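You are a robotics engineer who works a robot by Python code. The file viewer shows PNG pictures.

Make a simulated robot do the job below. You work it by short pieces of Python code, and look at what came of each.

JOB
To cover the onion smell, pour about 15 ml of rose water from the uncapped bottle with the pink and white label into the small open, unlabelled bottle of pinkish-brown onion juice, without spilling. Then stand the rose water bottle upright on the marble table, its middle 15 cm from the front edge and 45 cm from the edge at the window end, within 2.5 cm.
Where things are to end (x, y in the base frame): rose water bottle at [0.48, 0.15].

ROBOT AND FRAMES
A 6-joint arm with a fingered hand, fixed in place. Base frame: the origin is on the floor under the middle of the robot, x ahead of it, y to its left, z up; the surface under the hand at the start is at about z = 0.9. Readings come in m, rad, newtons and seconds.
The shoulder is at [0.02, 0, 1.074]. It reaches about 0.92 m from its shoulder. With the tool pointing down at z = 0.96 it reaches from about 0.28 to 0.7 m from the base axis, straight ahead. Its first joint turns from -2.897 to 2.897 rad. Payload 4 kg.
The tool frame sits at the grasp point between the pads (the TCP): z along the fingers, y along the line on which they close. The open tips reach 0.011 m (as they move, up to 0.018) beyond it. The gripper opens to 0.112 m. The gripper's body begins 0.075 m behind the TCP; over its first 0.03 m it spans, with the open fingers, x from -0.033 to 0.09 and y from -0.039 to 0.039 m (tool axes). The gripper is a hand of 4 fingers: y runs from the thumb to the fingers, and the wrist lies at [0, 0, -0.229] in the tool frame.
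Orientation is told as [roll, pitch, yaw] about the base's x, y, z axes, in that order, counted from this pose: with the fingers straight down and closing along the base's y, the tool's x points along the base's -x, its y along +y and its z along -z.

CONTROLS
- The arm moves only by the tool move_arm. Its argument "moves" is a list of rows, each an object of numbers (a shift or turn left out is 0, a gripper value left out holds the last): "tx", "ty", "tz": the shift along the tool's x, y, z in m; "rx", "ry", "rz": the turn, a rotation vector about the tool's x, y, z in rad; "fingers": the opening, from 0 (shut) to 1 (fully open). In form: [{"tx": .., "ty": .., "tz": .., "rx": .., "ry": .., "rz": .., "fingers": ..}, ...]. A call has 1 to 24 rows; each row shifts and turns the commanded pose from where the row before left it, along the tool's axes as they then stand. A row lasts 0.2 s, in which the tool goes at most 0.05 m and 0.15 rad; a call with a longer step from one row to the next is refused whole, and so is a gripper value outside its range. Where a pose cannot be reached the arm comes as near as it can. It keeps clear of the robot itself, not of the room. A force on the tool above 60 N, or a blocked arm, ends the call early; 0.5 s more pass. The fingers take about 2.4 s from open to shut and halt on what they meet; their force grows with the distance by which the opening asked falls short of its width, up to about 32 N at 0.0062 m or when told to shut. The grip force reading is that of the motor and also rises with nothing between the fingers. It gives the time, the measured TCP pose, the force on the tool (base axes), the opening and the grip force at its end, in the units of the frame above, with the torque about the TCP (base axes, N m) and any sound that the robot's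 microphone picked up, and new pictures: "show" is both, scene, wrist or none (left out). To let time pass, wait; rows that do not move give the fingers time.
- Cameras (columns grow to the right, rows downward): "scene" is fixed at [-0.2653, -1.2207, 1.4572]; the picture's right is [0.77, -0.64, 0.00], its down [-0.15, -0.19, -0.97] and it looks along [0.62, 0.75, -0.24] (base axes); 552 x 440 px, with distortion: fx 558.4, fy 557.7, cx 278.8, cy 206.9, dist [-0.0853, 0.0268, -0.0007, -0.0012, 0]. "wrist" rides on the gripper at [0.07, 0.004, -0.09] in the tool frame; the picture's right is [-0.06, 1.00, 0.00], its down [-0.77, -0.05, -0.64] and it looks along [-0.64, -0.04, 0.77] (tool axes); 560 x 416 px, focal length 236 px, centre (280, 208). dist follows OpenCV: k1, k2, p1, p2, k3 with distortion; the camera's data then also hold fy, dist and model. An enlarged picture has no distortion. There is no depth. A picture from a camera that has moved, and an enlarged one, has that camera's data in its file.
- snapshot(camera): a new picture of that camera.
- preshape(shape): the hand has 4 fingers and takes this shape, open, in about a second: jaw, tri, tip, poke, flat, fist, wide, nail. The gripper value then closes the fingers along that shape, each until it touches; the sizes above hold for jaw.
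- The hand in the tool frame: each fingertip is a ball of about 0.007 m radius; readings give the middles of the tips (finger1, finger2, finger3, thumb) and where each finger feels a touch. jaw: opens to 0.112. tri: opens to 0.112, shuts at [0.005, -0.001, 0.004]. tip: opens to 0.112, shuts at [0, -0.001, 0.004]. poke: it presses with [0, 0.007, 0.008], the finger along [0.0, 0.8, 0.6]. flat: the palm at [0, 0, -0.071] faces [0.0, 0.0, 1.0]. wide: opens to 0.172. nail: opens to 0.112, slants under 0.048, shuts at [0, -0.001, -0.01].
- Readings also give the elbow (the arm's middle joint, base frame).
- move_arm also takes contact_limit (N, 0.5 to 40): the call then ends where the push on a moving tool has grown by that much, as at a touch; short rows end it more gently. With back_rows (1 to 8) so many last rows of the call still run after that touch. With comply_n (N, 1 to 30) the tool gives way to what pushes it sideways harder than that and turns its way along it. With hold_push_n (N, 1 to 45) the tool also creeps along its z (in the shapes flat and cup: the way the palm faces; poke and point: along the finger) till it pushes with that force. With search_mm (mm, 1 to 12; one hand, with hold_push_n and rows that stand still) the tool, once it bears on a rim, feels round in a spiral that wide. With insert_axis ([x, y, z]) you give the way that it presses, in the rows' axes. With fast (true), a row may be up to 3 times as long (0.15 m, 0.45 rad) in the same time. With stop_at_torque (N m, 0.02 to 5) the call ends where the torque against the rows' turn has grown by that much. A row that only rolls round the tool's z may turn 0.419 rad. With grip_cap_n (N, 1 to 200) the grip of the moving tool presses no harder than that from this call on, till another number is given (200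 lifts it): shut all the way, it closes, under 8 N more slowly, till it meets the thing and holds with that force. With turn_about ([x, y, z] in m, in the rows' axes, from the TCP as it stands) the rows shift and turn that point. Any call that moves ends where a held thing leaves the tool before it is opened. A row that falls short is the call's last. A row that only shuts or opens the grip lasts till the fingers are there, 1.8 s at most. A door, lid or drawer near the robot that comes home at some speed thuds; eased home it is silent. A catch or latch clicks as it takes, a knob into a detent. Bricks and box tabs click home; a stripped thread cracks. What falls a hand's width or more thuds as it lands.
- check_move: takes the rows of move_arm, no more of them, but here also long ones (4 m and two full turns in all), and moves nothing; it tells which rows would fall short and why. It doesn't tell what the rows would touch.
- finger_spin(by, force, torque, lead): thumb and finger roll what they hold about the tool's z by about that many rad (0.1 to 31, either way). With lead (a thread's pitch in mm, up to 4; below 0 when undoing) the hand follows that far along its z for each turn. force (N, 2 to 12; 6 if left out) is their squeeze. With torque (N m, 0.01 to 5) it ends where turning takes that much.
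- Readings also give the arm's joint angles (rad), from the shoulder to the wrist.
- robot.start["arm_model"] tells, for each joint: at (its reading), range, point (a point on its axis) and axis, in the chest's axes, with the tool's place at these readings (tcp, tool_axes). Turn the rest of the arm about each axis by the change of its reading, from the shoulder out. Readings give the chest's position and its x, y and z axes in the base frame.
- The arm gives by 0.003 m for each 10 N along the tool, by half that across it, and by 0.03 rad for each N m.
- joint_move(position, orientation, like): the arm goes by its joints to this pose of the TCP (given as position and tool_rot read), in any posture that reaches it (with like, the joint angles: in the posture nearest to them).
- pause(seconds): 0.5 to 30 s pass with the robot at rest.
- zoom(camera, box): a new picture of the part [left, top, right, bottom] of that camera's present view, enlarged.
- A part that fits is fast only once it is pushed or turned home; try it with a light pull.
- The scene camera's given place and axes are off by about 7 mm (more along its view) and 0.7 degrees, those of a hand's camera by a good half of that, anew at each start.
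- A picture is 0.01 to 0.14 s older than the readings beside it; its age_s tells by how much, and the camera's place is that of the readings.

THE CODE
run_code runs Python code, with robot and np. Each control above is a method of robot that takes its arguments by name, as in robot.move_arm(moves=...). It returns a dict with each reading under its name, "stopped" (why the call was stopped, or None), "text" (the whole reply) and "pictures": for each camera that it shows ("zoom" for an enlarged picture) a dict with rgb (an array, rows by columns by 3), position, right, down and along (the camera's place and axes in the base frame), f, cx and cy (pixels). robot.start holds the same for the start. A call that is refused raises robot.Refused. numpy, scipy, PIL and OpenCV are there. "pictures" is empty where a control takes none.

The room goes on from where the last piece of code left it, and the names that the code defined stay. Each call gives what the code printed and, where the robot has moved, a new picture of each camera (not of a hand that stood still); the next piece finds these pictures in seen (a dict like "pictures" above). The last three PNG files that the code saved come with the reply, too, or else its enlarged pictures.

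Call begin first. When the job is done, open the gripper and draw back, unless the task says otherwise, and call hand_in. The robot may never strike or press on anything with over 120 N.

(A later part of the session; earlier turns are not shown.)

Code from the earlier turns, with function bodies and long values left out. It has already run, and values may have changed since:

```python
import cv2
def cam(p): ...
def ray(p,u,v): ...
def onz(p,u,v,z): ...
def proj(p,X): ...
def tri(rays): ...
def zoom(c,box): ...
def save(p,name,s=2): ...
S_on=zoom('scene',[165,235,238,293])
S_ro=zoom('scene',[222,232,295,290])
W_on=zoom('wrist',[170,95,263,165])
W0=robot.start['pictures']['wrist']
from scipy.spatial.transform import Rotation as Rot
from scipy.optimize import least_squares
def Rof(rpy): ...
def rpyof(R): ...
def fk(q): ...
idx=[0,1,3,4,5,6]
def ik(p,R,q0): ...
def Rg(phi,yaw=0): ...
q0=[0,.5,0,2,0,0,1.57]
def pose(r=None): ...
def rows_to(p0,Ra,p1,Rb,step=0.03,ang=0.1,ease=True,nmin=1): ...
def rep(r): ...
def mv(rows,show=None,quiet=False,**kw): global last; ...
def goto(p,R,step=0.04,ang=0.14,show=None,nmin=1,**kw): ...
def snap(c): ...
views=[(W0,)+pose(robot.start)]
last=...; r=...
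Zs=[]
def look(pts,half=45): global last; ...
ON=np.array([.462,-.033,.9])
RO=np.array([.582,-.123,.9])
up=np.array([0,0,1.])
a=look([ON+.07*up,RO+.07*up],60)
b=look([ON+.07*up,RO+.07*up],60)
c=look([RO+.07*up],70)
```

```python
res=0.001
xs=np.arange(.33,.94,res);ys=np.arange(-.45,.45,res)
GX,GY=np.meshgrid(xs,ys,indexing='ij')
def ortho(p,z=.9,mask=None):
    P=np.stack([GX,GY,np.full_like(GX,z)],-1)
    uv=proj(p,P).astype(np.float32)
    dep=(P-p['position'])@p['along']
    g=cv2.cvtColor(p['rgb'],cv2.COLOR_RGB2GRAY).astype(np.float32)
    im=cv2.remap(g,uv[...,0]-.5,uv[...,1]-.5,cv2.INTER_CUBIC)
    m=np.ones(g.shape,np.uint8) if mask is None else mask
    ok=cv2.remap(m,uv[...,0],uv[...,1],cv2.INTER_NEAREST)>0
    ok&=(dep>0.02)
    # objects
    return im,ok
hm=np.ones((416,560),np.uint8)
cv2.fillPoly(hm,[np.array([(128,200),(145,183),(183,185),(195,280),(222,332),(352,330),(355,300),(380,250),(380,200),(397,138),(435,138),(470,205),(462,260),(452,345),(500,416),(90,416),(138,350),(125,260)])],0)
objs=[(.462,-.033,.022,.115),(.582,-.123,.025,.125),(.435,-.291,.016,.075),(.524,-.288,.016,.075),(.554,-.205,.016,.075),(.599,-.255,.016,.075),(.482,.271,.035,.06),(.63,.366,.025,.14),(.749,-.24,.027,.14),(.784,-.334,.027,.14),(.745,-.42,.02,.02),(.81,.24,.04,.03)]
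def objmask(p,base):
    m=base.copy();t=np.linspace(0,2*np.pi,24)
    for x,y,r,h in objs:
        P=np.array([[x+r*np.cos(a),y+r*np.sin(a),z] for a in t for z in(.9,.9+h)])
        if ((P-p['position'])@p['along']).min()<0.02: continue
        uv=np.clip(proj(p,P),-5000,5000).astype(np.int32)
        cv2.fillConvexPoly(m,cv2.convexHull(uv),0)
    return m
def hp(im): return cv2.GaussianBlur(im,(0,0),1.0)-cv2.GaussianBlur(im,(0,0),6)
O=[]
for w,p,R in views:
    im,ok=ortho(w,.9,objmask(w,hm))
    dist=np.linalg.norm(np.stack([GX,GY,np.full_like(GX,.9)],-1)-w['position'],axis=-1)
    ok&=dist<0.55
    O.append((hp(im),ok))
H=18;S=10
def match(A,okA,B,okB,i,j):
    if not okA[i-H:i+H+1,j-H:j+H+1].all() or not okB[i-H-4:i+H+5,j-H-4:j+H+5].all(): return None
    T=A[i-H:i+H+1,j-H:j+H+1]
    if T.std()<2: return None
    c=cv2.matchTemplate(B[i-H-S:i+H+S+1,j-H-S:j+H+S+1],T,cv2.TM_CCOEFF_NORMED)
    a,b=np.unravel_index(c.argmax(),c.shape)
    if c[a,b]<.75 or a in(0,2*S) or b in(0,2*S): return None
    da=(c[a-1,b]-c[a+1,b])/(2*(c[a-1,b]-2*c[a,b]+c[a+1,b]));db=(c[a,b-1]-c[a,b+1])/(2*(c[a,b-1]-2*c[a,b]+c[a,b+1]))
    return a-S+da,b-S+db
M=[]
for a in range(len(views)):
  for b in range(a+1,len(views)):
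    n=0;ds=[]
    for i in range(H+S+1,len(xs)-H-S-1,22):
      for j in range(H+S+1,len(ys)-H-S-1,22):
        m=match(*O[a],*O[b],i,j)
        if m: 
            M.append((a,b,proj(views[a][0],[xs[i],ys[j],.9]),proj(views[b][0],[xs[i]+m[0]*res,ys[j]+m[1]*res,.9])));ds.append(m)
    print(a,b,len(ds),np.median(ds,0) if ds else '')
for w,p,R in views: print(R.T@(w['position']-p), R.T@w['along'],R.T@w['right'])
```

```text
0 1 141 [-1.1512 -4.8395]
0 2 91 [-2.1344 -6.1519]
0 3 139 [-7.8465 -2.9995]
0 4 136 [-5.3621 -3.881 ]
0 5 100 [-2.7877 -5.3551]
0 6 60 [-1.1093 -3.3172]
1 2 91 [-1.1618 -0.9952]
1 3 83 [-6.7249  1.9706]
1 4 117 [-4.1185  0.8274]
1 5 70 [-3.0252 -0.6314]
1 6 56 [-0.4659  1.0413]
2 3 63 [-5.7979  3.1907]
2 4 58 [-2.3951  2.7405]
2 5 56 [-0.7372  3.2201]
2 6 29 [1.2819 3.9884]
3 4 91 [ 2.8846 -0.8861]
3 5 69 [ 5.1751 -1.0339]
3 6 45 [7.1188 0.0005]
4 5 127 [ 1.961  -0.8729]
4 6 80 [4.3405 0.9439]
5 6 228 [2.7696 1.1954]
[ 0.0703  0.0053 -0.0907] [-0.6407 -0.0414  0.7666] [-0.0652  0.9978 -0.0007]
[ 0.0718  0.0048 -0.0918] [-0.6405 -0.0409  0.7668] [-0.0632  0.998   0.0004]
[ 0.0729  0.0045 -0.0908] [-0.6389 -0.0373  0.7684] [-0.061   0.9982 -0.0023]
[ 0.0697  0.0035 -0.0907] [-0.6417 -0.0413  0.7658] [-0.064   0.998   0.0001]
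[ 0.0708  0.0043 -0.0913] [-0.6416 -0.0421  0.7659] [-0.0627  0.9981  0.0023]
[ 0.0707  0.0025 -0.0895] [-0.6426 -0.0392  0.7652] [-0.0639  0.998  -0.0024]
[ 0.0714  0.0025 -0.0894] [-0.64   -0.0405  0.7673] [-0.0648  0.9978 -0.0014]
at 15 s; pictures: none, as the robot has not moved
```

```python
def camR(p): 
    A=np.c_[p['right'],p['down'],p['along']];U,_,Vt=np.linalg.svd(A);return U@Vt
def adj(p,x):
    Rc=camR(p);Rn=Rc@Rot.from_rotvec(x[3:6]).as_matrix()
    q=dict(p);q['position']=np.array(p['position'])+Rc@x[:3];q['right'],q['down'],q['along']=Rn.T
    return q
def onzv(p,uv,z):
    x=(uv[:,0]-p['cx'])/p['f'];y=(uv[:,1]-p['cy'])/p['f']
    d=p['along'][None]+x[:,None]*p['right']+y[:,None]*p['down']
    return p['position']+d*((z-p['position'][2])/d[:,2])[:,None]
pairs={}
for a,b,u,v in M: pairs.setdefault((a,b),[]).append(np.r_[u,v])
pairs={k:np.array(v) for k,v in pairs.items()}
nv=len(views)
def resid(x,sp=0.0007,sr=0.002):
    cs=[adj(adj(views[i][0],x[:6]),x[7+6*i:13+6*i]) for i in range(nv)]
    r=[]
    for (a,b),m in pairs.items():
        r.append(((onzv(cs[a],m[:,:2],.9+x[6])-onzv(cs[b],m[:,2:],.9+x[6]))[:,:2]/0.0008).ravel())
    r.append(x[7:]/np.tile([sp]*3+[sr]*3,nv));r.append(x[:6]/np.array([.004]*3+[.007]*3));r.append([x[6]/0.004])
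    return np.concatenate(r)
s=least_squares(resid,np.zeros(7+6*nv),loss='soft_l1',x_scale=0.001)
xw=s.x[:6];print(xw,s.x[6]);print(s.x[7:].reshape(-1,6));print(np.median(abs(s.fun)))
print(np.sqrt(np.diag(np.linalg.inv(s.jac.T@s.jac)))[:7])
xv=s.x[7:].reshape(-1,6);ZT=.9+s.x[6]
def Wc(p,i=None):
    q=adj(p,xw)
    return q if i is None else adj(q,xv[i])
print('onion mouth',tri([ray(Wc(W_on,0),436/2,657/2),ray(Wc(a_:=Zs[0][0],4),420/1.5,390/1.5)]))
print('rose ring',tri([ray(Wc(Zs[0][1],4),(1309-840)/1.5,287/1.5),ray(Wc(Zs[1][1],5),(1265-840)/1.5,289/1.5),ray(Wc(Zs[2][0],6),565/2,330/2)]))
print('rose ring +scene',tri([ray(S_ro,564/2,214/2),ray(Wc(Zs[0][1],4),(1309-840)/1.5,287/1.5),ray(Wc(Zs[1][1],5),(1265-840)/1.5,289/1.5),ray(Wc(Zs[2][0],6),565/2,330/2)]))
```

```text
[-0.0014  0.0006 -0.0063  0.0032  0.0015 -0.0046] 0.0010570392383372912
[[ 0.0001  0.0001  0.0002  0.0008  0.0009 -0.0005]
 [ 0.0004 -0.0002  0.0006  0.0007  0.0008  0.0007]
 [-0.001   0.      0.0008 -0.0015 -0.0019  0.0002]
 [ 0.0001 -0.0002 -0.0004  0.0009  0.0002 -0.0008]
 [-0.0009 -0.0002  0.0001 -0.0009  0.0004  0.0006]
 [ 0.     -0.     -0.0014  0.0005 -0.001   0.0003]
 [ 0.0006  0.0004 -0.0004 -0.0005  0.0003 -0.0008]]
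0.10416785248740235
[0.0005 0.0006 0.001  0.001  0.0011 0.002  0.0015]
onion mouth (array([ 0.4582, -0.0343,  1.0135]), [np.float64(0.00011585561798230488), np.float64(0.00011585561798223141)])
rose ring (array([ 0.5793, -0.1238,  1.009 ]), [np.float64(0.00011971758959853734), np.float64(0.00012663385291055015), np.float64(9.454627165500993e-05)])
rose ring +scene (array([ 0.5803, -0.1243,  1.0076]), [np.float64(0.0019229314907223782), np.float64(0.0006567029674044264), np.float64(0.0008329073148576671), np.float64(0.0005727898477283185)])
at 15 s; pictures: none, as the robot has not moved
```

```python
RO=np.array([.5793,-.1238,.901]);ONM=np.array([.4582,-.0343,1.0135])
RG=Rg(30,-2)
r=mv([{'fingers':0.6}]);print(r['fingertips'])
G=np.array([RO[0],RO[1],.951])
r=goto(G-0.055*RG[:,2],RG,step=0.03)
last=robot.pause(seconds=0.5);print(last['text'])
Z=zoom('scene',[160,190,310,310]);save(Z,'a.png')
w=snap('wrist');save(w,'b.png')
```

```text
t 17.0 pos [ 0.5299 -0.1223  1.0796] pitch 30.36 y-axis [-0.0528 -0.9986 -0.001 ] F [0.1, -0.7, -0.1] w 0.0661 gf 0.0 stop None q [0.424, 0.304, 0.0, 2.318, -0.356, -0.464, 1.213]
[[0.0182, 0.0386, 0.0042], [0.0002, 0.0393, 0.0042], [-0.0188, 0.0399, 0.0038], [-0.0001, -0.0416, 0.0033]]
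t 18.6 pos [ 0.532  -0.123   0.9788] pitch 29.61 y-axis [-0.0392 -0.9992 -0.0025] F [0.2, 0.4, 0.8] w 0.0659 gf 0.0 stop None q [0.475, 0.6, 0.0, 2.389, -0.546, -0.778, 0.941]
time: 19.1
position: [0.532, -0.1229, 0.9791]
tool_rot: [-0.005, 1.054, 3.098]
wrist_force: [-0.4, 0.0, 0.1]
mean force: [0.03, 0.0, 0.21]
ft_torque: [0.0, -0.01, 0.01]
grip_width: 0.0659
grip_force: 0.0
shape: jaw
fingertips: [[0.019, 0.0399, 0.0042], [-0.0001, 0.04, 0.0046], [-0.0204, 0.0403, 0.0041], [-0.0003, -0.0417, 0.0033]]
joint angles: [0.475, 0.6, 0.0, 2.389, -0.546, -0.778, 0.942]
elbow: [0.2424, -0.1137, 1.3743]
chest position: [0.0006, -0.0001, 1.0746]
chest axes: [[1.0, 0.0, 0.0], [0.0, 1.0, 0.0], [0.0, 0.0, 1.0]]
at 19 s; pictures: scene, wrist, a.png, b.png
```

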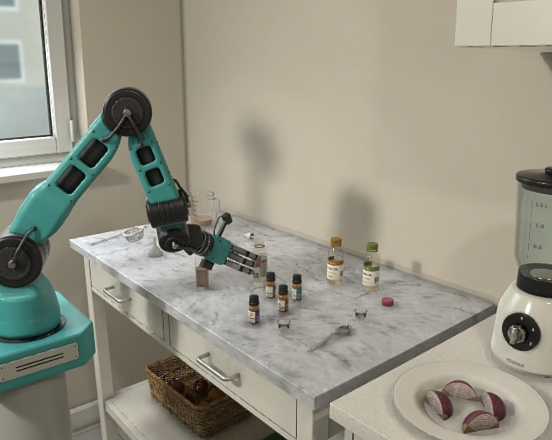

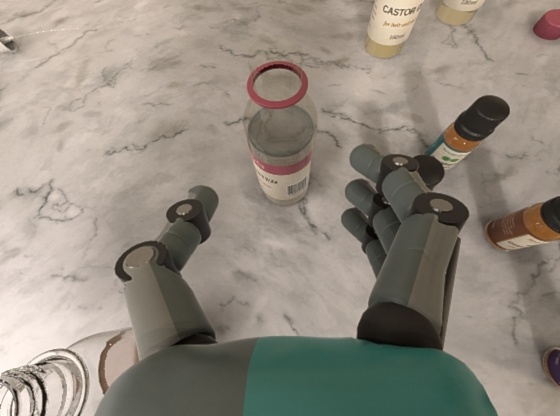

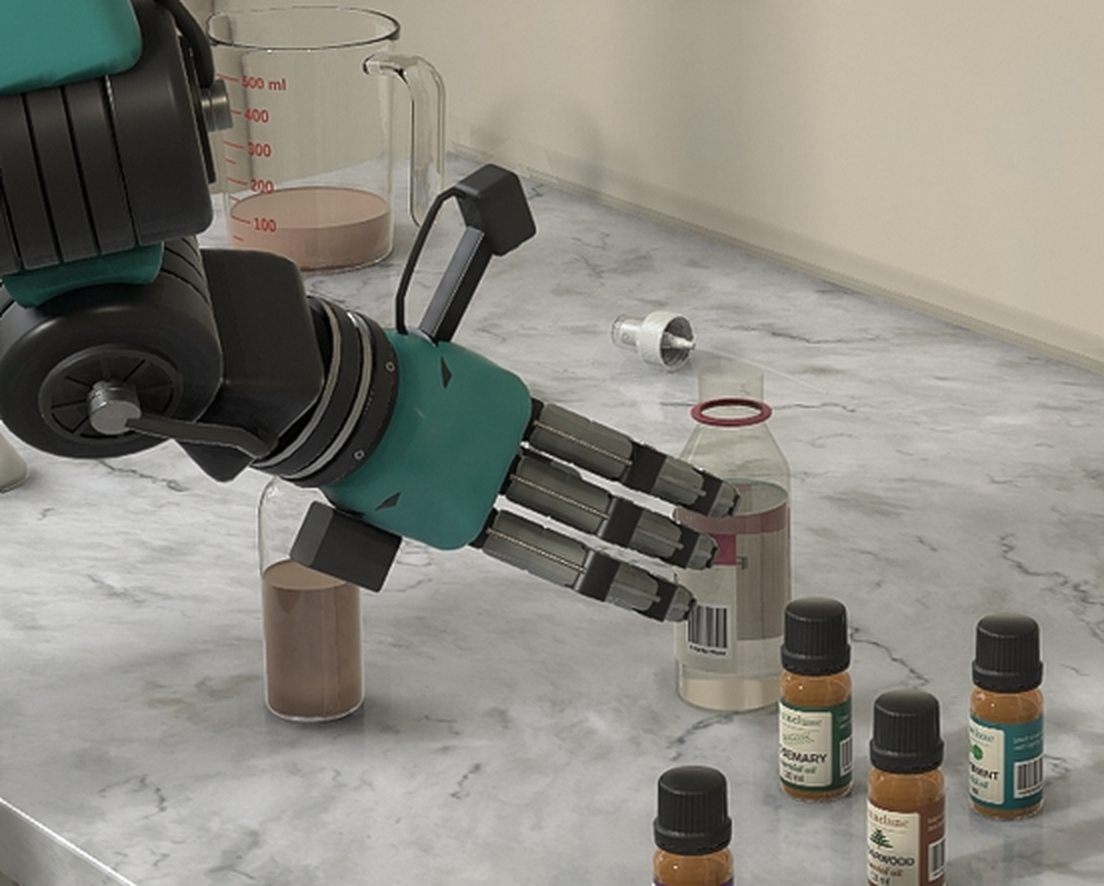

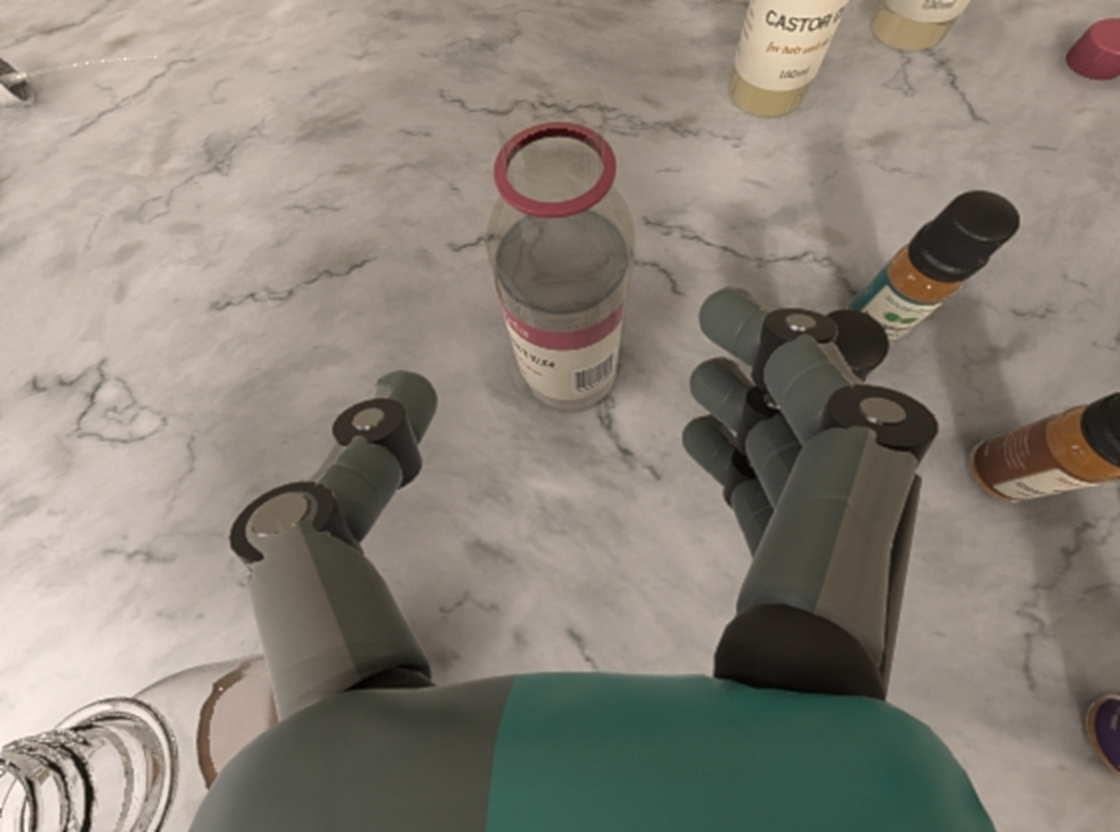

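```python
wc=Wc(w);p,R=pose()
def intool(u,v,x):
    o,d=ray(wc,u,v);o=R.T@(o-p);d=R.T@d
    return o+d*(x-o[0])/d[0]
print('knuckle c',intool(882/2,405/2,.028),'edge',intool(937/2,425/2,.025),'dist knuckle',intool(800/2,322/2,.027),intool(838/2,330/2,.026),'tip',intool(730/2,318/2,.019))
print('thumb',intool(278/2,515/2,.009),intool(230/2,535/2,.007),intool(406/2,400/2,0))
print('ring',onz(wc,555/2,168/2,1.009))
w6=Wc(Zs[2][0],6)
v3=Wc(views[3][0],3)
print('rosemary cap',tri([ray(Wc(views[6][0],6),371,217),ray(v3,431,45),ray(Wc(W0,0),133,187)]))
print(onz(wc,857/2,335/2,.969))
Z=zoom('wrist',[380,120,480,195]);save(Z,'a.png',1.5)
```

```text
knuckle c [ 0.028   0.0483 -0.0401] edge [ 0.025   0.0566 -0.0417] dist knuckle [ 0.027   0.0469 -0.0126] [ 0.026   0.0536 -0.0147] tip [0.019  0.0394 0.0047]
thumb [ 0.009  -0.0524 -0.0414] [ 0.007  -0.061  -0.0439] [ 0.     -0.0428  0.0036]
ring [ 0.5782 -0.1246  1.009 ]
rosemary cap (array([ 0.5523, -0.2101,  0.9513]), [np.float64(0.0017019968077531332), np.float64(0.0010294342967184494), np.float64(0.0008924669832301667)])
[ 0.5493 -0.2064  0.969 ]
at 19 s; pictures: a.png
```

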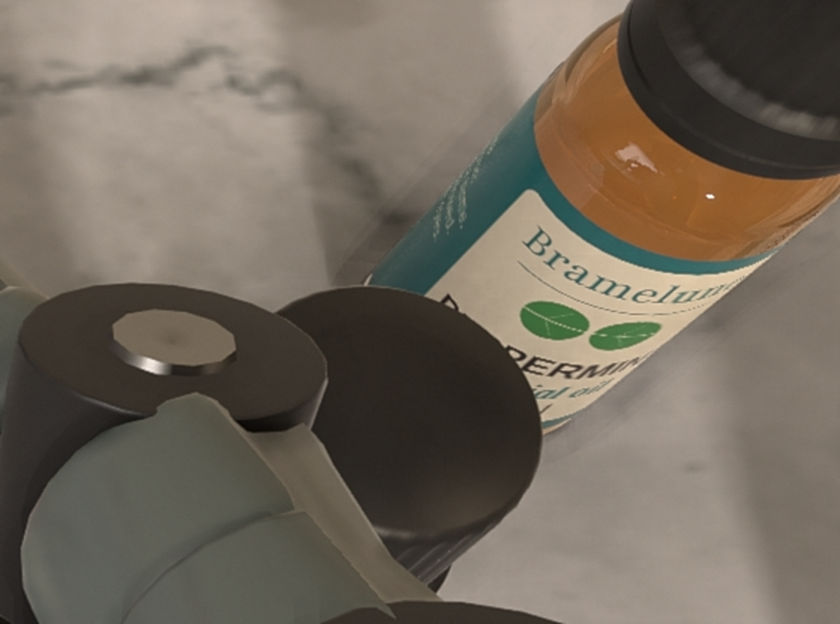

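```python
G=np.array([.5762,-.1249,.952])
r=goto(G,RG,step=0.01,contact_limit=3)
last=robot.pause(seconds=0.5);rep(last)
F0=last['mean force'];print(F0)
Z=zoom('scene',[200,205,300,300]);save(Z,'a.png')
w=snap('wrist');save(w,'b.png')
```

```text
t 21.8 pos [ 0.5765 -0.122   0.9514] pitch 29.84 y-axis [-0.0313 -0.9995  0.001 ] F [0.7, 0.3, 0.0] w 0.0659 gf 0.0 stop None q [0.408, 0.707, 0.0, 2.238, -0.457, -0.766, 1.045]
t 22.3 pos [ 0.5763 -0.1219  0.9514] pitch 29.84 y-axis [-0.0313 -0.9995  0.001 ] F [0.0, 0.0, -0.1] w 0.0659 gf 0.0 stop None q [0.408, 0.707, 0.0, 2.238, -0.459, -0.766, 1.045]
[0.39, 0.24, 0.21]
at 22 s; pictures: scene, wrist, a.png, b.png
```

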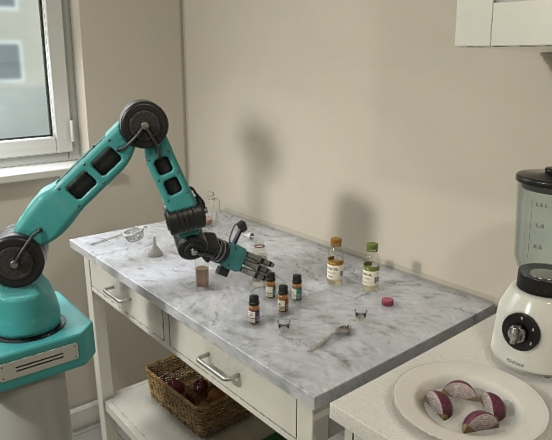

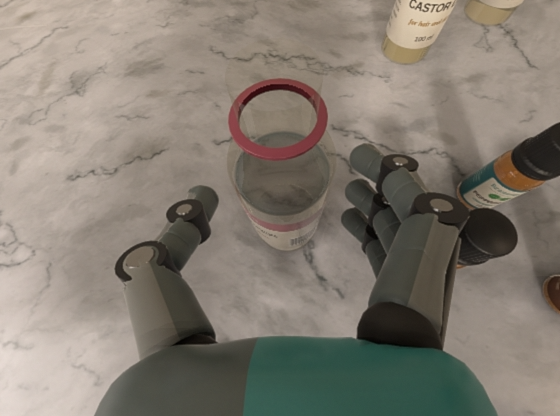

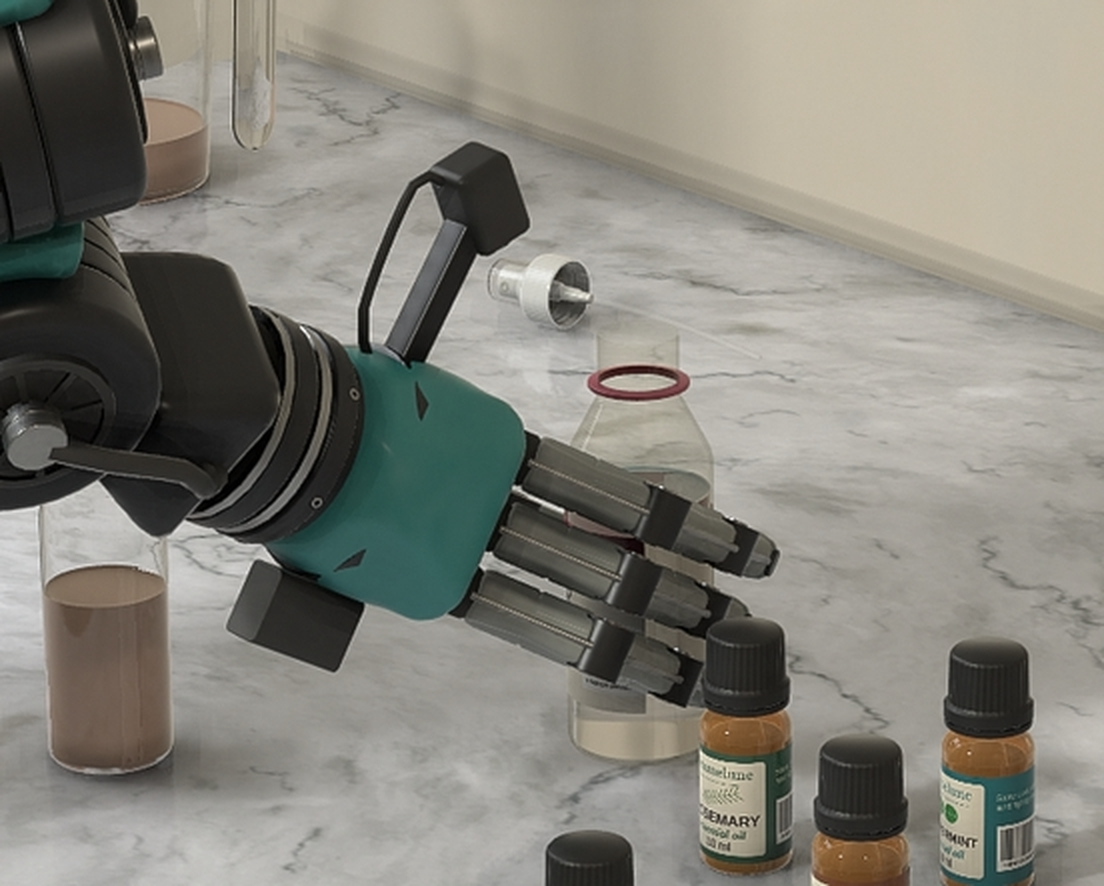

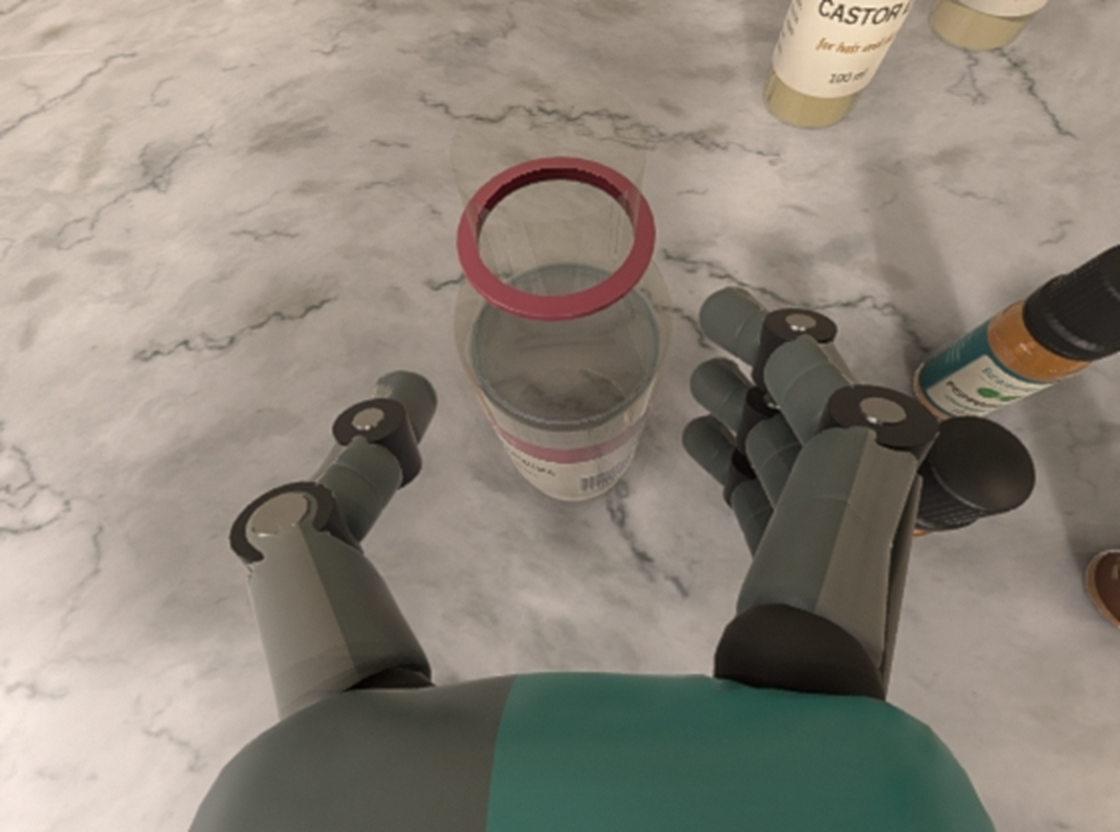

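```python
# camera in tool frame (mean of views), with calibration
Ct_pos=np.mean([R.T@(w_['position']-p) for w_,p,R in views],0)
Ct_R=Rot.from_matrix([R.T@camR(w_) for w_,p,R in views]).mean().as_matrix()
print(Ct_pos,Ct_R)
def toolcam(pic):
    q=dict(pic);q['position']=Ct_pos.copy();q['right'],q['down'],q['along']=Ct_R.T
    return adj(q,xw)
def ringpts(z):
    rgb=z['rgb'].astype(int)
    m=((rgb[...,0]-rgb[...,1]>45)&(rgb[...,2]>=rgb[...,1]-3)).astype(np.uint8)
    m=cv2.morphologyEx(m,cv2.MORPH_CLOSE,np.ones((3,3),np.uint8))
    cs,_=cv2.findContours(m,cv2.RETR_EXTERNAL,cv2.CHAIN_APPROX_NONE)
    c=max(cs,key=cv2.contourArea)
    return c[:,0,:]+.5
Zr=zoom('wrist',[208,55,348,165]);save(Zr,'a.png')
c=ringpts(Zr);e=cv2.fitEllipse(c.astype(np.float32));print(e)
p,R=pose()
wb=Wc(Zr)
for z in(1.007,1.008,1.009,1.010):
    P=onzv(wb,c,z);A=np.c_[2*P[:,:2],np.ones(len(P))];s_=np.linalg.lstsq(A,(P[:,:2]**2).sum(1),rcond=None)[0]
    print(z,s_[:2],np.sqrt(s_[2]+s_[0]**2+s_[1]**2))
tc=toolcam(Zr);ax=R.T@up
tb=dict(tc);tb['position']=p+R@tc['position']
for k in('right','down','along'):tb[k]=R@tc[k]
P=onzv(tb,c,1.009);A=np.c_[2*P[:,:2],np.ones(len(P))];s_=np.linalg.lstsq(A,(P[:,:2]**2).sum(1),rcond=None)[0];print(s_[:2],p,fk(last['joint angles'])[0])
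```

```text
[ 0.0711  0.0039 -0.0906] [[-0.0636 -0.765  -0.6409]
 [ 0.998  -0.0491 -0.0404]
 [-0.0006 -0.6422  0.7666]]
((278.8863220214844, 232.23590087890625), (309.53594970703125, 354.83978271484375), 81.87124633789062)
1.007 [ 0.5812 -0.1239] 0.013617705915659188
1.008 [ 0.5803 -0.1239] 0.013377716260047518
1.009 [ 0.5795 -0.1239] 0.013137726604456168
1.01 [ 0.5786 -0.1239] 0.012897736948866301
[ 0.579  -0.1225] [ 0.5763 -0.1219  0.9514] [ 0.5756 -0.1231  0.9511]
at 22 s; pictures: a.png
```

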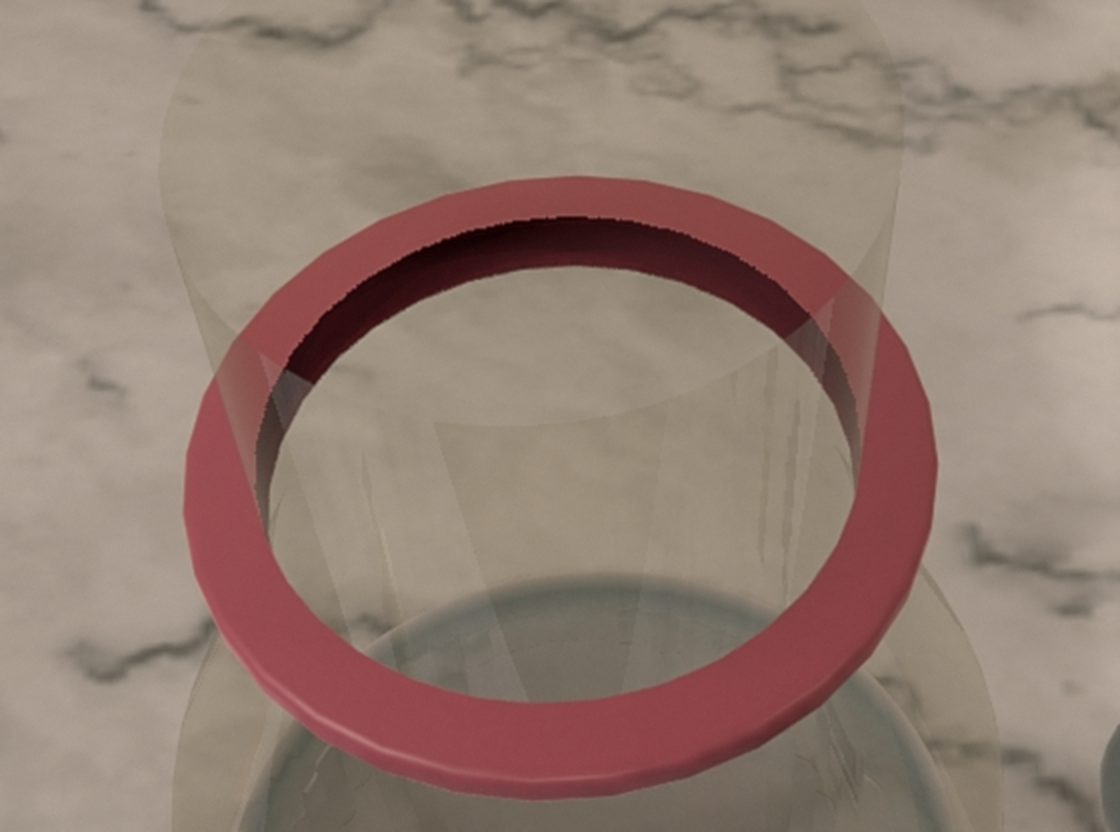

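```python
r=mv([{'ty':0.0015},{}])
Zpre=zoom('wrist',[188,20,368,160]);save(Zpre,'a.png',1.5)
r=mv([{'fingers':0.45}],grip_cap_n=6)
r=mv([{'fingers':0.0},{},{}],grip_cap_n=6);print(r['text'])
Zpost=zoom('wrist',[188,20,368,160]);save(Zpost,'b.png',1.5)
```

```text
t 22.8 pos [ 0.5765 -0.1244  0.9507] pitch 29.84 y-axis [-0.0313 -0.9995  0.001 ] F [-0.2, -0.4, 0.0] w 0.0659 gf 0.0 stop None q [0.408, 0.707, 0.0, 2.234, -0.457, -0.764, 1.047]
t 24.3 pos [ 0.5765 -0.1243  0.9506] pitch 29.84 y-axis [-0.0313 -0.9995  0.001 ] F [-0.2, -0.8, 0.1] w 0.0497 gf 0.3 stop None q [0.408, 0.707, 0.0, 2.234, -0.457, -0.764, 1.047]
t 26.0 pos [ 0.5764 -0.1243  0.9506] pitch 29.84 y-axis [-0.0313 -0.9995  0.001 ] F [-0.3, 0.2, -0.3] w 0.0359 gf 5.6 stop None q [0.408, 0.707, 0.0, 2.234, -0.457, -0.763, 1.047]
time: 26.0
position: [0.5764, -0.1243, 0.9506]
tool_rot: [0.002, 1.05, 3.112]
wrist_force: [-0.3, 0.2, -0.3]
mean force: [-0.06, -0.03, -0.13]
ft_torque: [0.01, -0.01, -0.02]
grip_width: 0.0359
grip_force: 5.6
shape: jaw
fingertips: [[0.0188, 0.0228, 0.0041], [-0.0004, 0.0249, 0.0034], [-0.0192, 0.0238, 0.0051], [-0.0003, -0.0269, 0.0038]]
touch: [[0.0176, 0.0175, 0.0007], [-0.0008, 0.02, 0.0033], [-0.0181, 0.0191, 0.0072], [0.0006, -0.0204, 0.0033]]
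joint angles: [0.408, 0.707, 0.0, 2.234, -0.457, -0.763, 1.047]
elbow: [0.2798, -0.113, 1.3434]
joints allow a turn about the tool's z of: [1.92, -4.014]
chest position: [0.0006, -0.0001, 1.0746]
chest axes: [[1.0, 0.0, 0.0], [0.0, 1.0, 0.0], [0.0, 0.0, 1.0]]
at 26 s; pictures: scene, wrist, a.png, b.png
```

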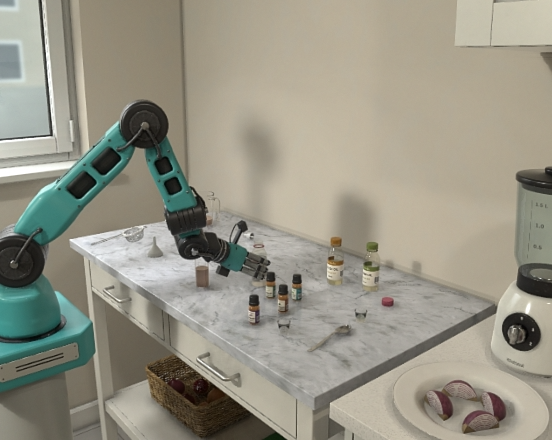

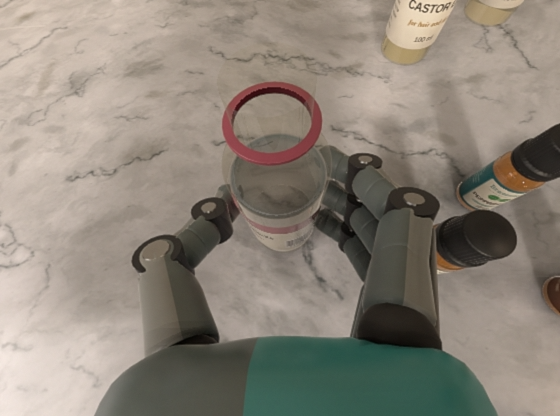

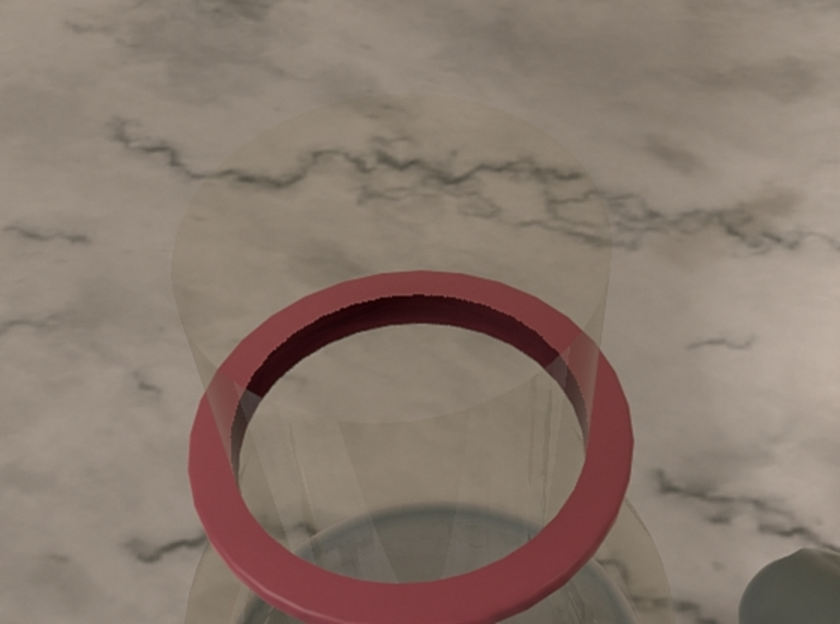

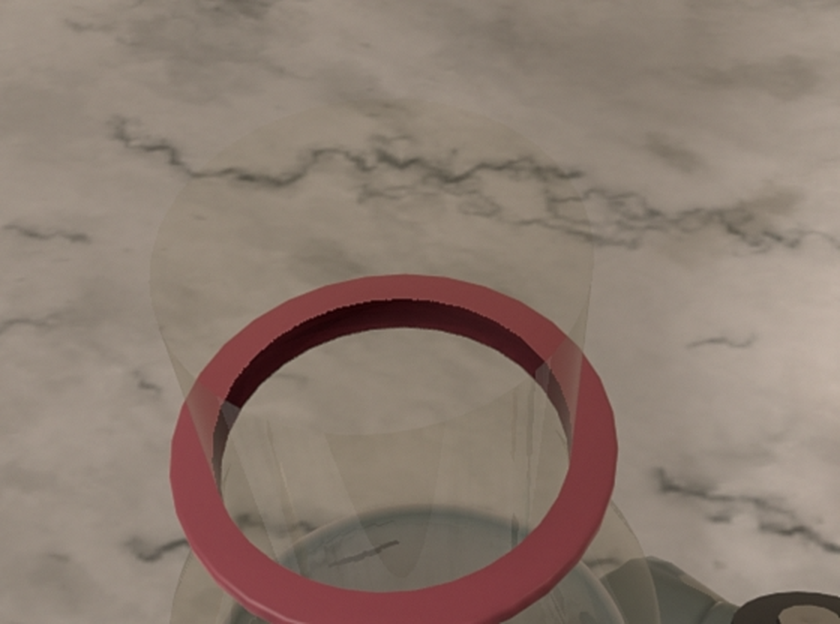

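```python
r=mv([{'fingers':0.0},{},{}],grip_cap_n=14);print(r['touch'])
last=robot.pause(seconds=3);F0=np.array(last['mean force']);print(F0)
Zg=zoom('wrist',[178,20,378,180]);save(Zg,'a.png',1.5)
pg,Rgr=pose();qg=last['joint angles'];print(fk(qg))
r=goto(pg+0.03*up,Rgr,step=0.008)
last=robot.pause(seconds=3);print(last['text'])
Zl=zoom('wrist',[178,20,378,180]);save(Zl,'b.png',1.5)
Z=zoom('scene',[200,195,300,290]);save(Z,'c.png')
```

```text
t 26.7 pos [ 0.5763 -0.1242  0.9506] pitch 29.95 y-axis [-0.0305 -0.9995  0.0005] F [-0.8, 1.7, -0.1] w 0.0347 gf 14.1 stop None q [0.408, 0.707, 0.0, 2.234, -0.457, -0.763, 1.049]
[[0.0178, 0.0181, 0.0022], [0.0004, 0.0204, 0.0043], [-0.018, 0.019, 0.0065], [0.0, -0.0211, 0.0026]]
[-0.36  0.33  0.22]
(array([ 0.5767, -0.1238,  0.9515]), array([[ 0.4976, -0.0315,  0.8668],
       [-0.0159, -0.9995, -0.0272],
       [ 0.8673, -0.0002, -0.4978]]), [array([0.02  , 0.    , 0.9098]), array([0.02  , 0.    , 1.0745]), array([ 0.0895, -0.03  ,  1.1631]), array([ 0.2776, -0.1113,  1.3456]), array([ 0.3521, -0.1435,  1.1337]), array([ 0.3784, -0.1176,  1.0654]), array([ 0.4391, -0.1195,  1.0305])])
t 31.4 pos [ 0.5778 -0.1248  0.9809] pitch 29.78 y-axis [-0.0305 -0.9995  0.0005] F [0.5, 0.2, -1.3] w 0.0346 gf 13.7 stop None q [0.401, 0.625, 0.0, 2.229, -0.417, -0.688, 1.105]
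time: 34.4
position: [0.5779, -0.1249, 0.9809]
tool_rot: [0.001, 1.051, 3.112]
wrist_force: [0.1, 0.6, -1.9]
mean force: [-0.03, 0.03, -1.22]
ft_torque: [0.0, 0.02, 0.0]
grip_width: 0.0346
grip_force: 13.9
shape: jaw
fingertips: [[0.0188, 0.0226, 0.0042], [0.0, 0.0239, 0.0042], [-0.0195, 0.0223, 0.0043], [-0.0002, -0.0264, 0.0024]]
touch: [[0.0189, 0.0178, 0.0025], [0.0004, 0.0192, 0.0042], [-0.0178, 0.0194, 0.0062], [-0.0006, -0.0208, 0.0031]]
joint angles: [0.401, 0.625, 0.0, 2.229, -0.417, -0.688, 1.105]
elbow: [0.2567, -0.1, 1.367]
chest position: [0.0006, -0.0001, 1.0746]
chest axes: [[1.0, 0.0, 0.0], [0.0, 1.0, 0.0], [0.0, 0.0, 1.0]]
at 34 s; pictures: scene, wrist, a.png, b.png, c.png
```

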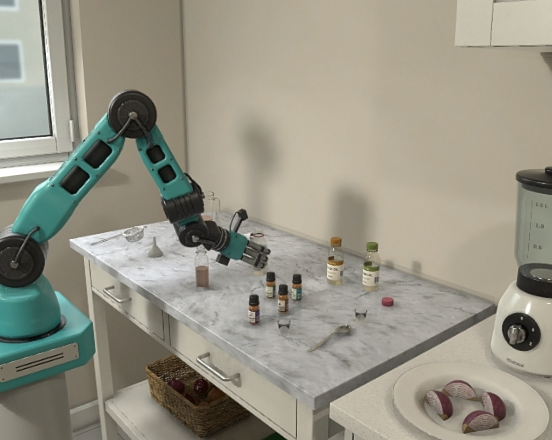

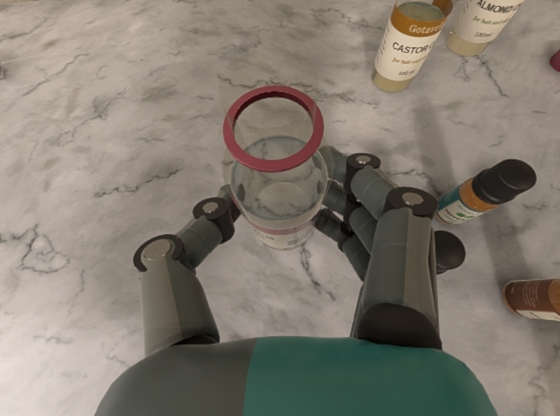

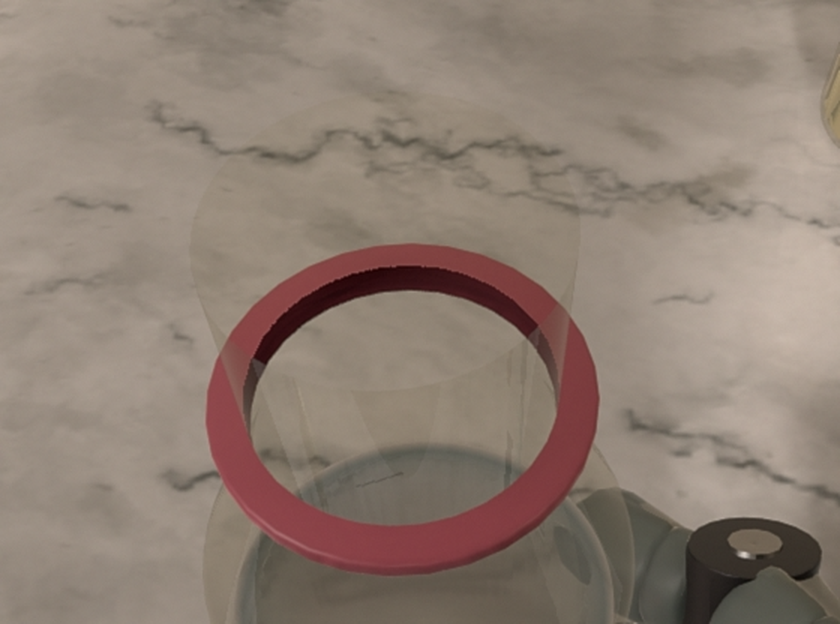

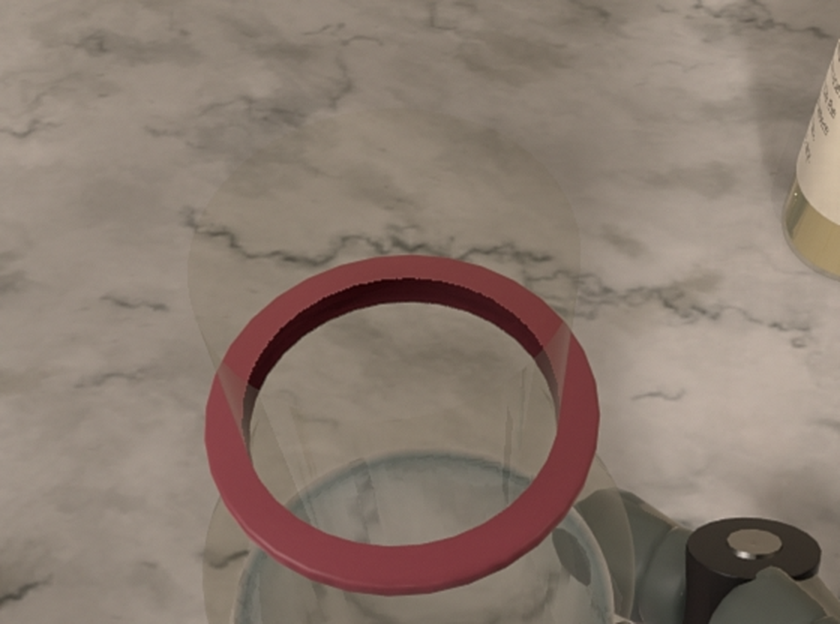

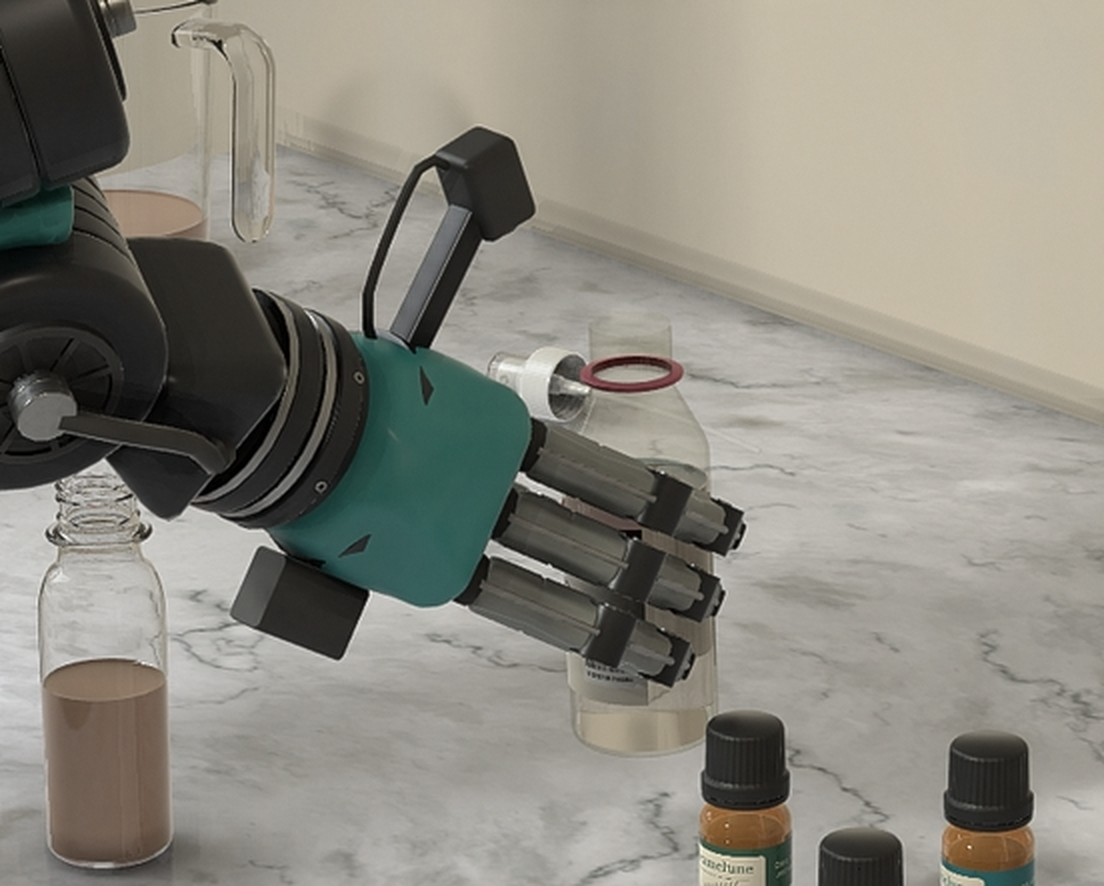

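```python
def ringpts(z,thr=1.45):
    rgb=cv2.GaussianBlur(z['rgb'].astype(np.float32),(0,0),0.8)
    m=((rgb[...,0]>thr*rgb[...,1])&(rgb[...,2]>=0.93*rgb[...,1])&(rgb[...,0]>25)).astype(np.uint8)
    m=cv2.morphologyEx(m,cv2.MORPH_CLOSE,np.ones((5,5),np.uint8))
    n,lab,st,_=cv2.connectedComponentsWithStats(m)
    pts=np.argwhere(np.isin(lab,[i for i in range(1,n) if st[i,4]>400]))[:,::-1]
    h=cv2.convexHull(pts.astype(np.int32))[:,0,:]
    return h+.5
RB=[178,20,378,180]
def ringfit(z=None):
    z=z or zoom('wrist',RB)
    h=ringpts(z);e=cv2.fitEllipse(h.astype(np.float32))
    return np.r_[e[0],e[1]].round(1)
print(ringfit(Zg),ringfit(Zl),ringfit())
r=goto([.578,-.1245,1.11],RG,step=0.02)
print(ringfit())
last=robot.pause(seconds=5);print(ringfit(),last['touch'],last['mean force'])
Z=zoom('scene',[210,140,310,235]);save(Z,'c.png')
```

```text
[268.1 273.4 219.8 261.9] [268.  283.7 225.1 262.7] [268.  283.6 225.3 262.6]
t 36.9 pos [ 0.579  -0.1226  1.1105] pitch 30.18 y-axis [-0.0318 -0.9995  0.0065] F [0.9, 0.2, -1.1] w 0.0346 gf 14.0 stop None q [0.375, 0.323, 0.0, 2.124, -0.307, -0.309, 1.292]
[267.9 284.1 225.2 262.5]
[263.5 281.4 223.4 261.8] [[0.0176, 0.0173, 0.0016], [0.0, 0.0195, 0.0037], [-0.0182, 0.0189, 0.0059], [-0.0001, -0.0212, 0.003]] [0.01, -0.02, -1.08]
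at 42 s; pictures: scene, wrist, c.png
```

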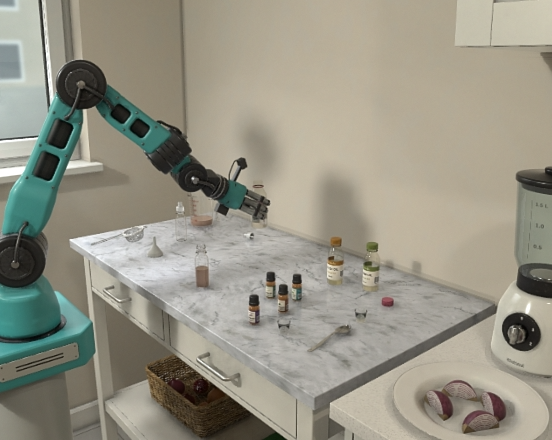

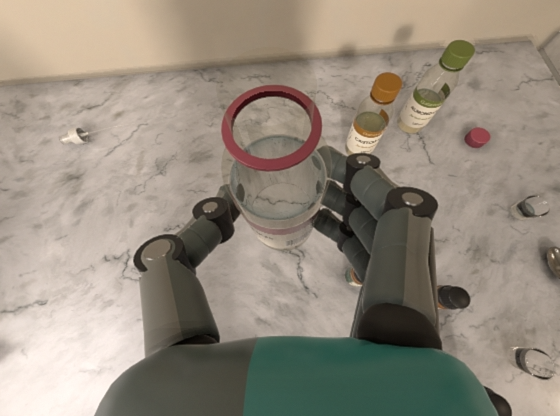

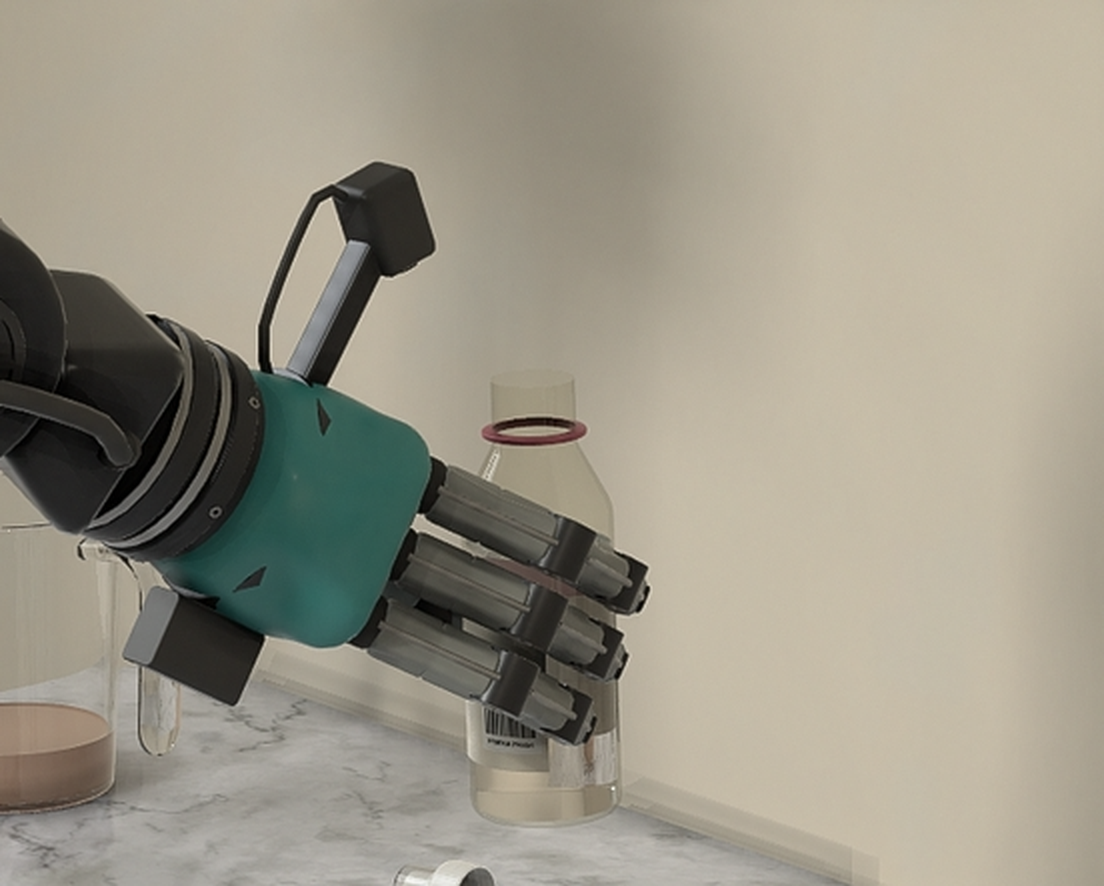

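```python
Ow=[]
for i,(w_,p,R) in enumerate(views):
    c_=Wc(w_,i);im,ok=ortho(c_,ZT,objmask(c_,hm))
    dist=np.linalg.norm(np.stack([GX,GY,np.full_like(GX,.9)],-1)-c_['position'],axis=-1)
    Ow.append((hp(im),ok/dist**4))
Wt=sum(o[1] for o in Ow);MO=(sum(o[0]*o[1] for o in Ow)/np.maximum(Wt,1e-9)).astype(np.float32);MOK=Wt>8
SZ=[zoom('scene',b) for b in([120,225,220,305],[190,235,290,315],[160,265,260,345],[250,240,350,320],[270,280,370,360],[210,290,310,370])]
SM=[]
for z_ in SZ:
    im,ok=ortho(z_,ZT,objmask(z_,np.ones(z_['rgb'].shape[:2],np.uint8)));B=hp(im);n=0
    for i in range(H+S+1,len(xs)-H-S-1,12):
      for j in range(H+S+1,len(ys)-H-S-1,12):
        m=match(MO,MOK,B,ok,i,j)
        if m: SM.append((z_,np.array([xs[i],ys[j],ZT]),proj(z_,[xs[i]+m[0]*res,ys[j]+m[1]*res,ZT]),m));n+=1
    print(n,np.median([s_[3] for s_ in SM[-n:]],0))
extra=[(S_on,ONM,np.array([547/2,159/2])),(S_ro,np.array([.5791,-.1239,1.009]),np.array([564/2,214/2]))]
def rs(x):
    r=[]
    for z_ in SZ:
        q=adj(z_,x);L=[s_ for s_ in SM if s_[0] is z_]
        if L: r.append(((proj(q,np.array([s_[1] for s_ in L]))-np.array([s_[2] for s_ in L]))/2).ravel())
    for z_,P,uv in extra: r.append((proj(adj(z_,x),P)-uv)/1.5)
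    r.append(x/np.array([.007,.007,.012,.012,.012,.012]))
    return np.concatenate(r)
s=least_squares(rs,np.zeros(6),loss='soft_l1',x_scale=.001);xsn=s.x;print(xsn,np.median(abs(s.fun)),s.fun[-10:-6]*1.5)
def Sc(p): return adj(p,xsn)
def onaxis(p,u,v,xy):
    o,d=ray(p,u,v);t=((np.array(xy)-o[:2])@d[:2])/(d[:2]@d[:2]);return o+t*d
for n,u,v in[('top',547,159),('flange',551,262),('liq',559,500),('base',569,768)]: print('onion',n,onaxis(Sc(S_on),u/2,v/2,ONM[:2]))
for n,u,v in[('top',563,135),('ring',564,214),('shoulder',564,335),('liq',565,392),('base',566,797)]: print('rose',n,onaxis(Sc(S_ro),u/2,v/2,[.5791,-.1239]))
print(Sc(S_on)['position'],(ONM-Sc(S_on)['position'])@Sc(S_on)['along']/S_on['f'])
```

```text
140 [ 1.2573 -4.5107]
186 [ 1.0782 -3.7532]
236 [ 0.8629 -4.8595]
166 [ 1.7753 -2.2545]
95 [ 0.0458 -4.4344]
44 [ 0.549  -5.2154]
[-0.0053 -0.0066 -0.     -0.0037  0.0014 -0.0001] 0.06194602612708877 [0.4308 1.8995 0.4007 1.5334]
onion top [ 0.4581 -0.0342  1.0142]
onion flange [ 0.4581 -0.0343  0.9955]
onion liq [ 0.4581 -0.0342  0.952 ]
onion base [ 0.4582 -0.0343  0.9022]
rose top [ 0.579  -0.1238  1.0238]
rose ring [ 0.579  -0.1238  1.0096]
rose shoulder [ 0.5789 -0.1237  0.9876]
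rose liq [ 0.5789 -0.1238  0.9772]
rose base [ 0.5786 -0.1235  0.9022]
[-0.2684 -1.2161  1.4637] 0.00034392268802096787
at 42 s; pictures: 071_zoom.png, 072_zoom.png, 073_zoom.png
```

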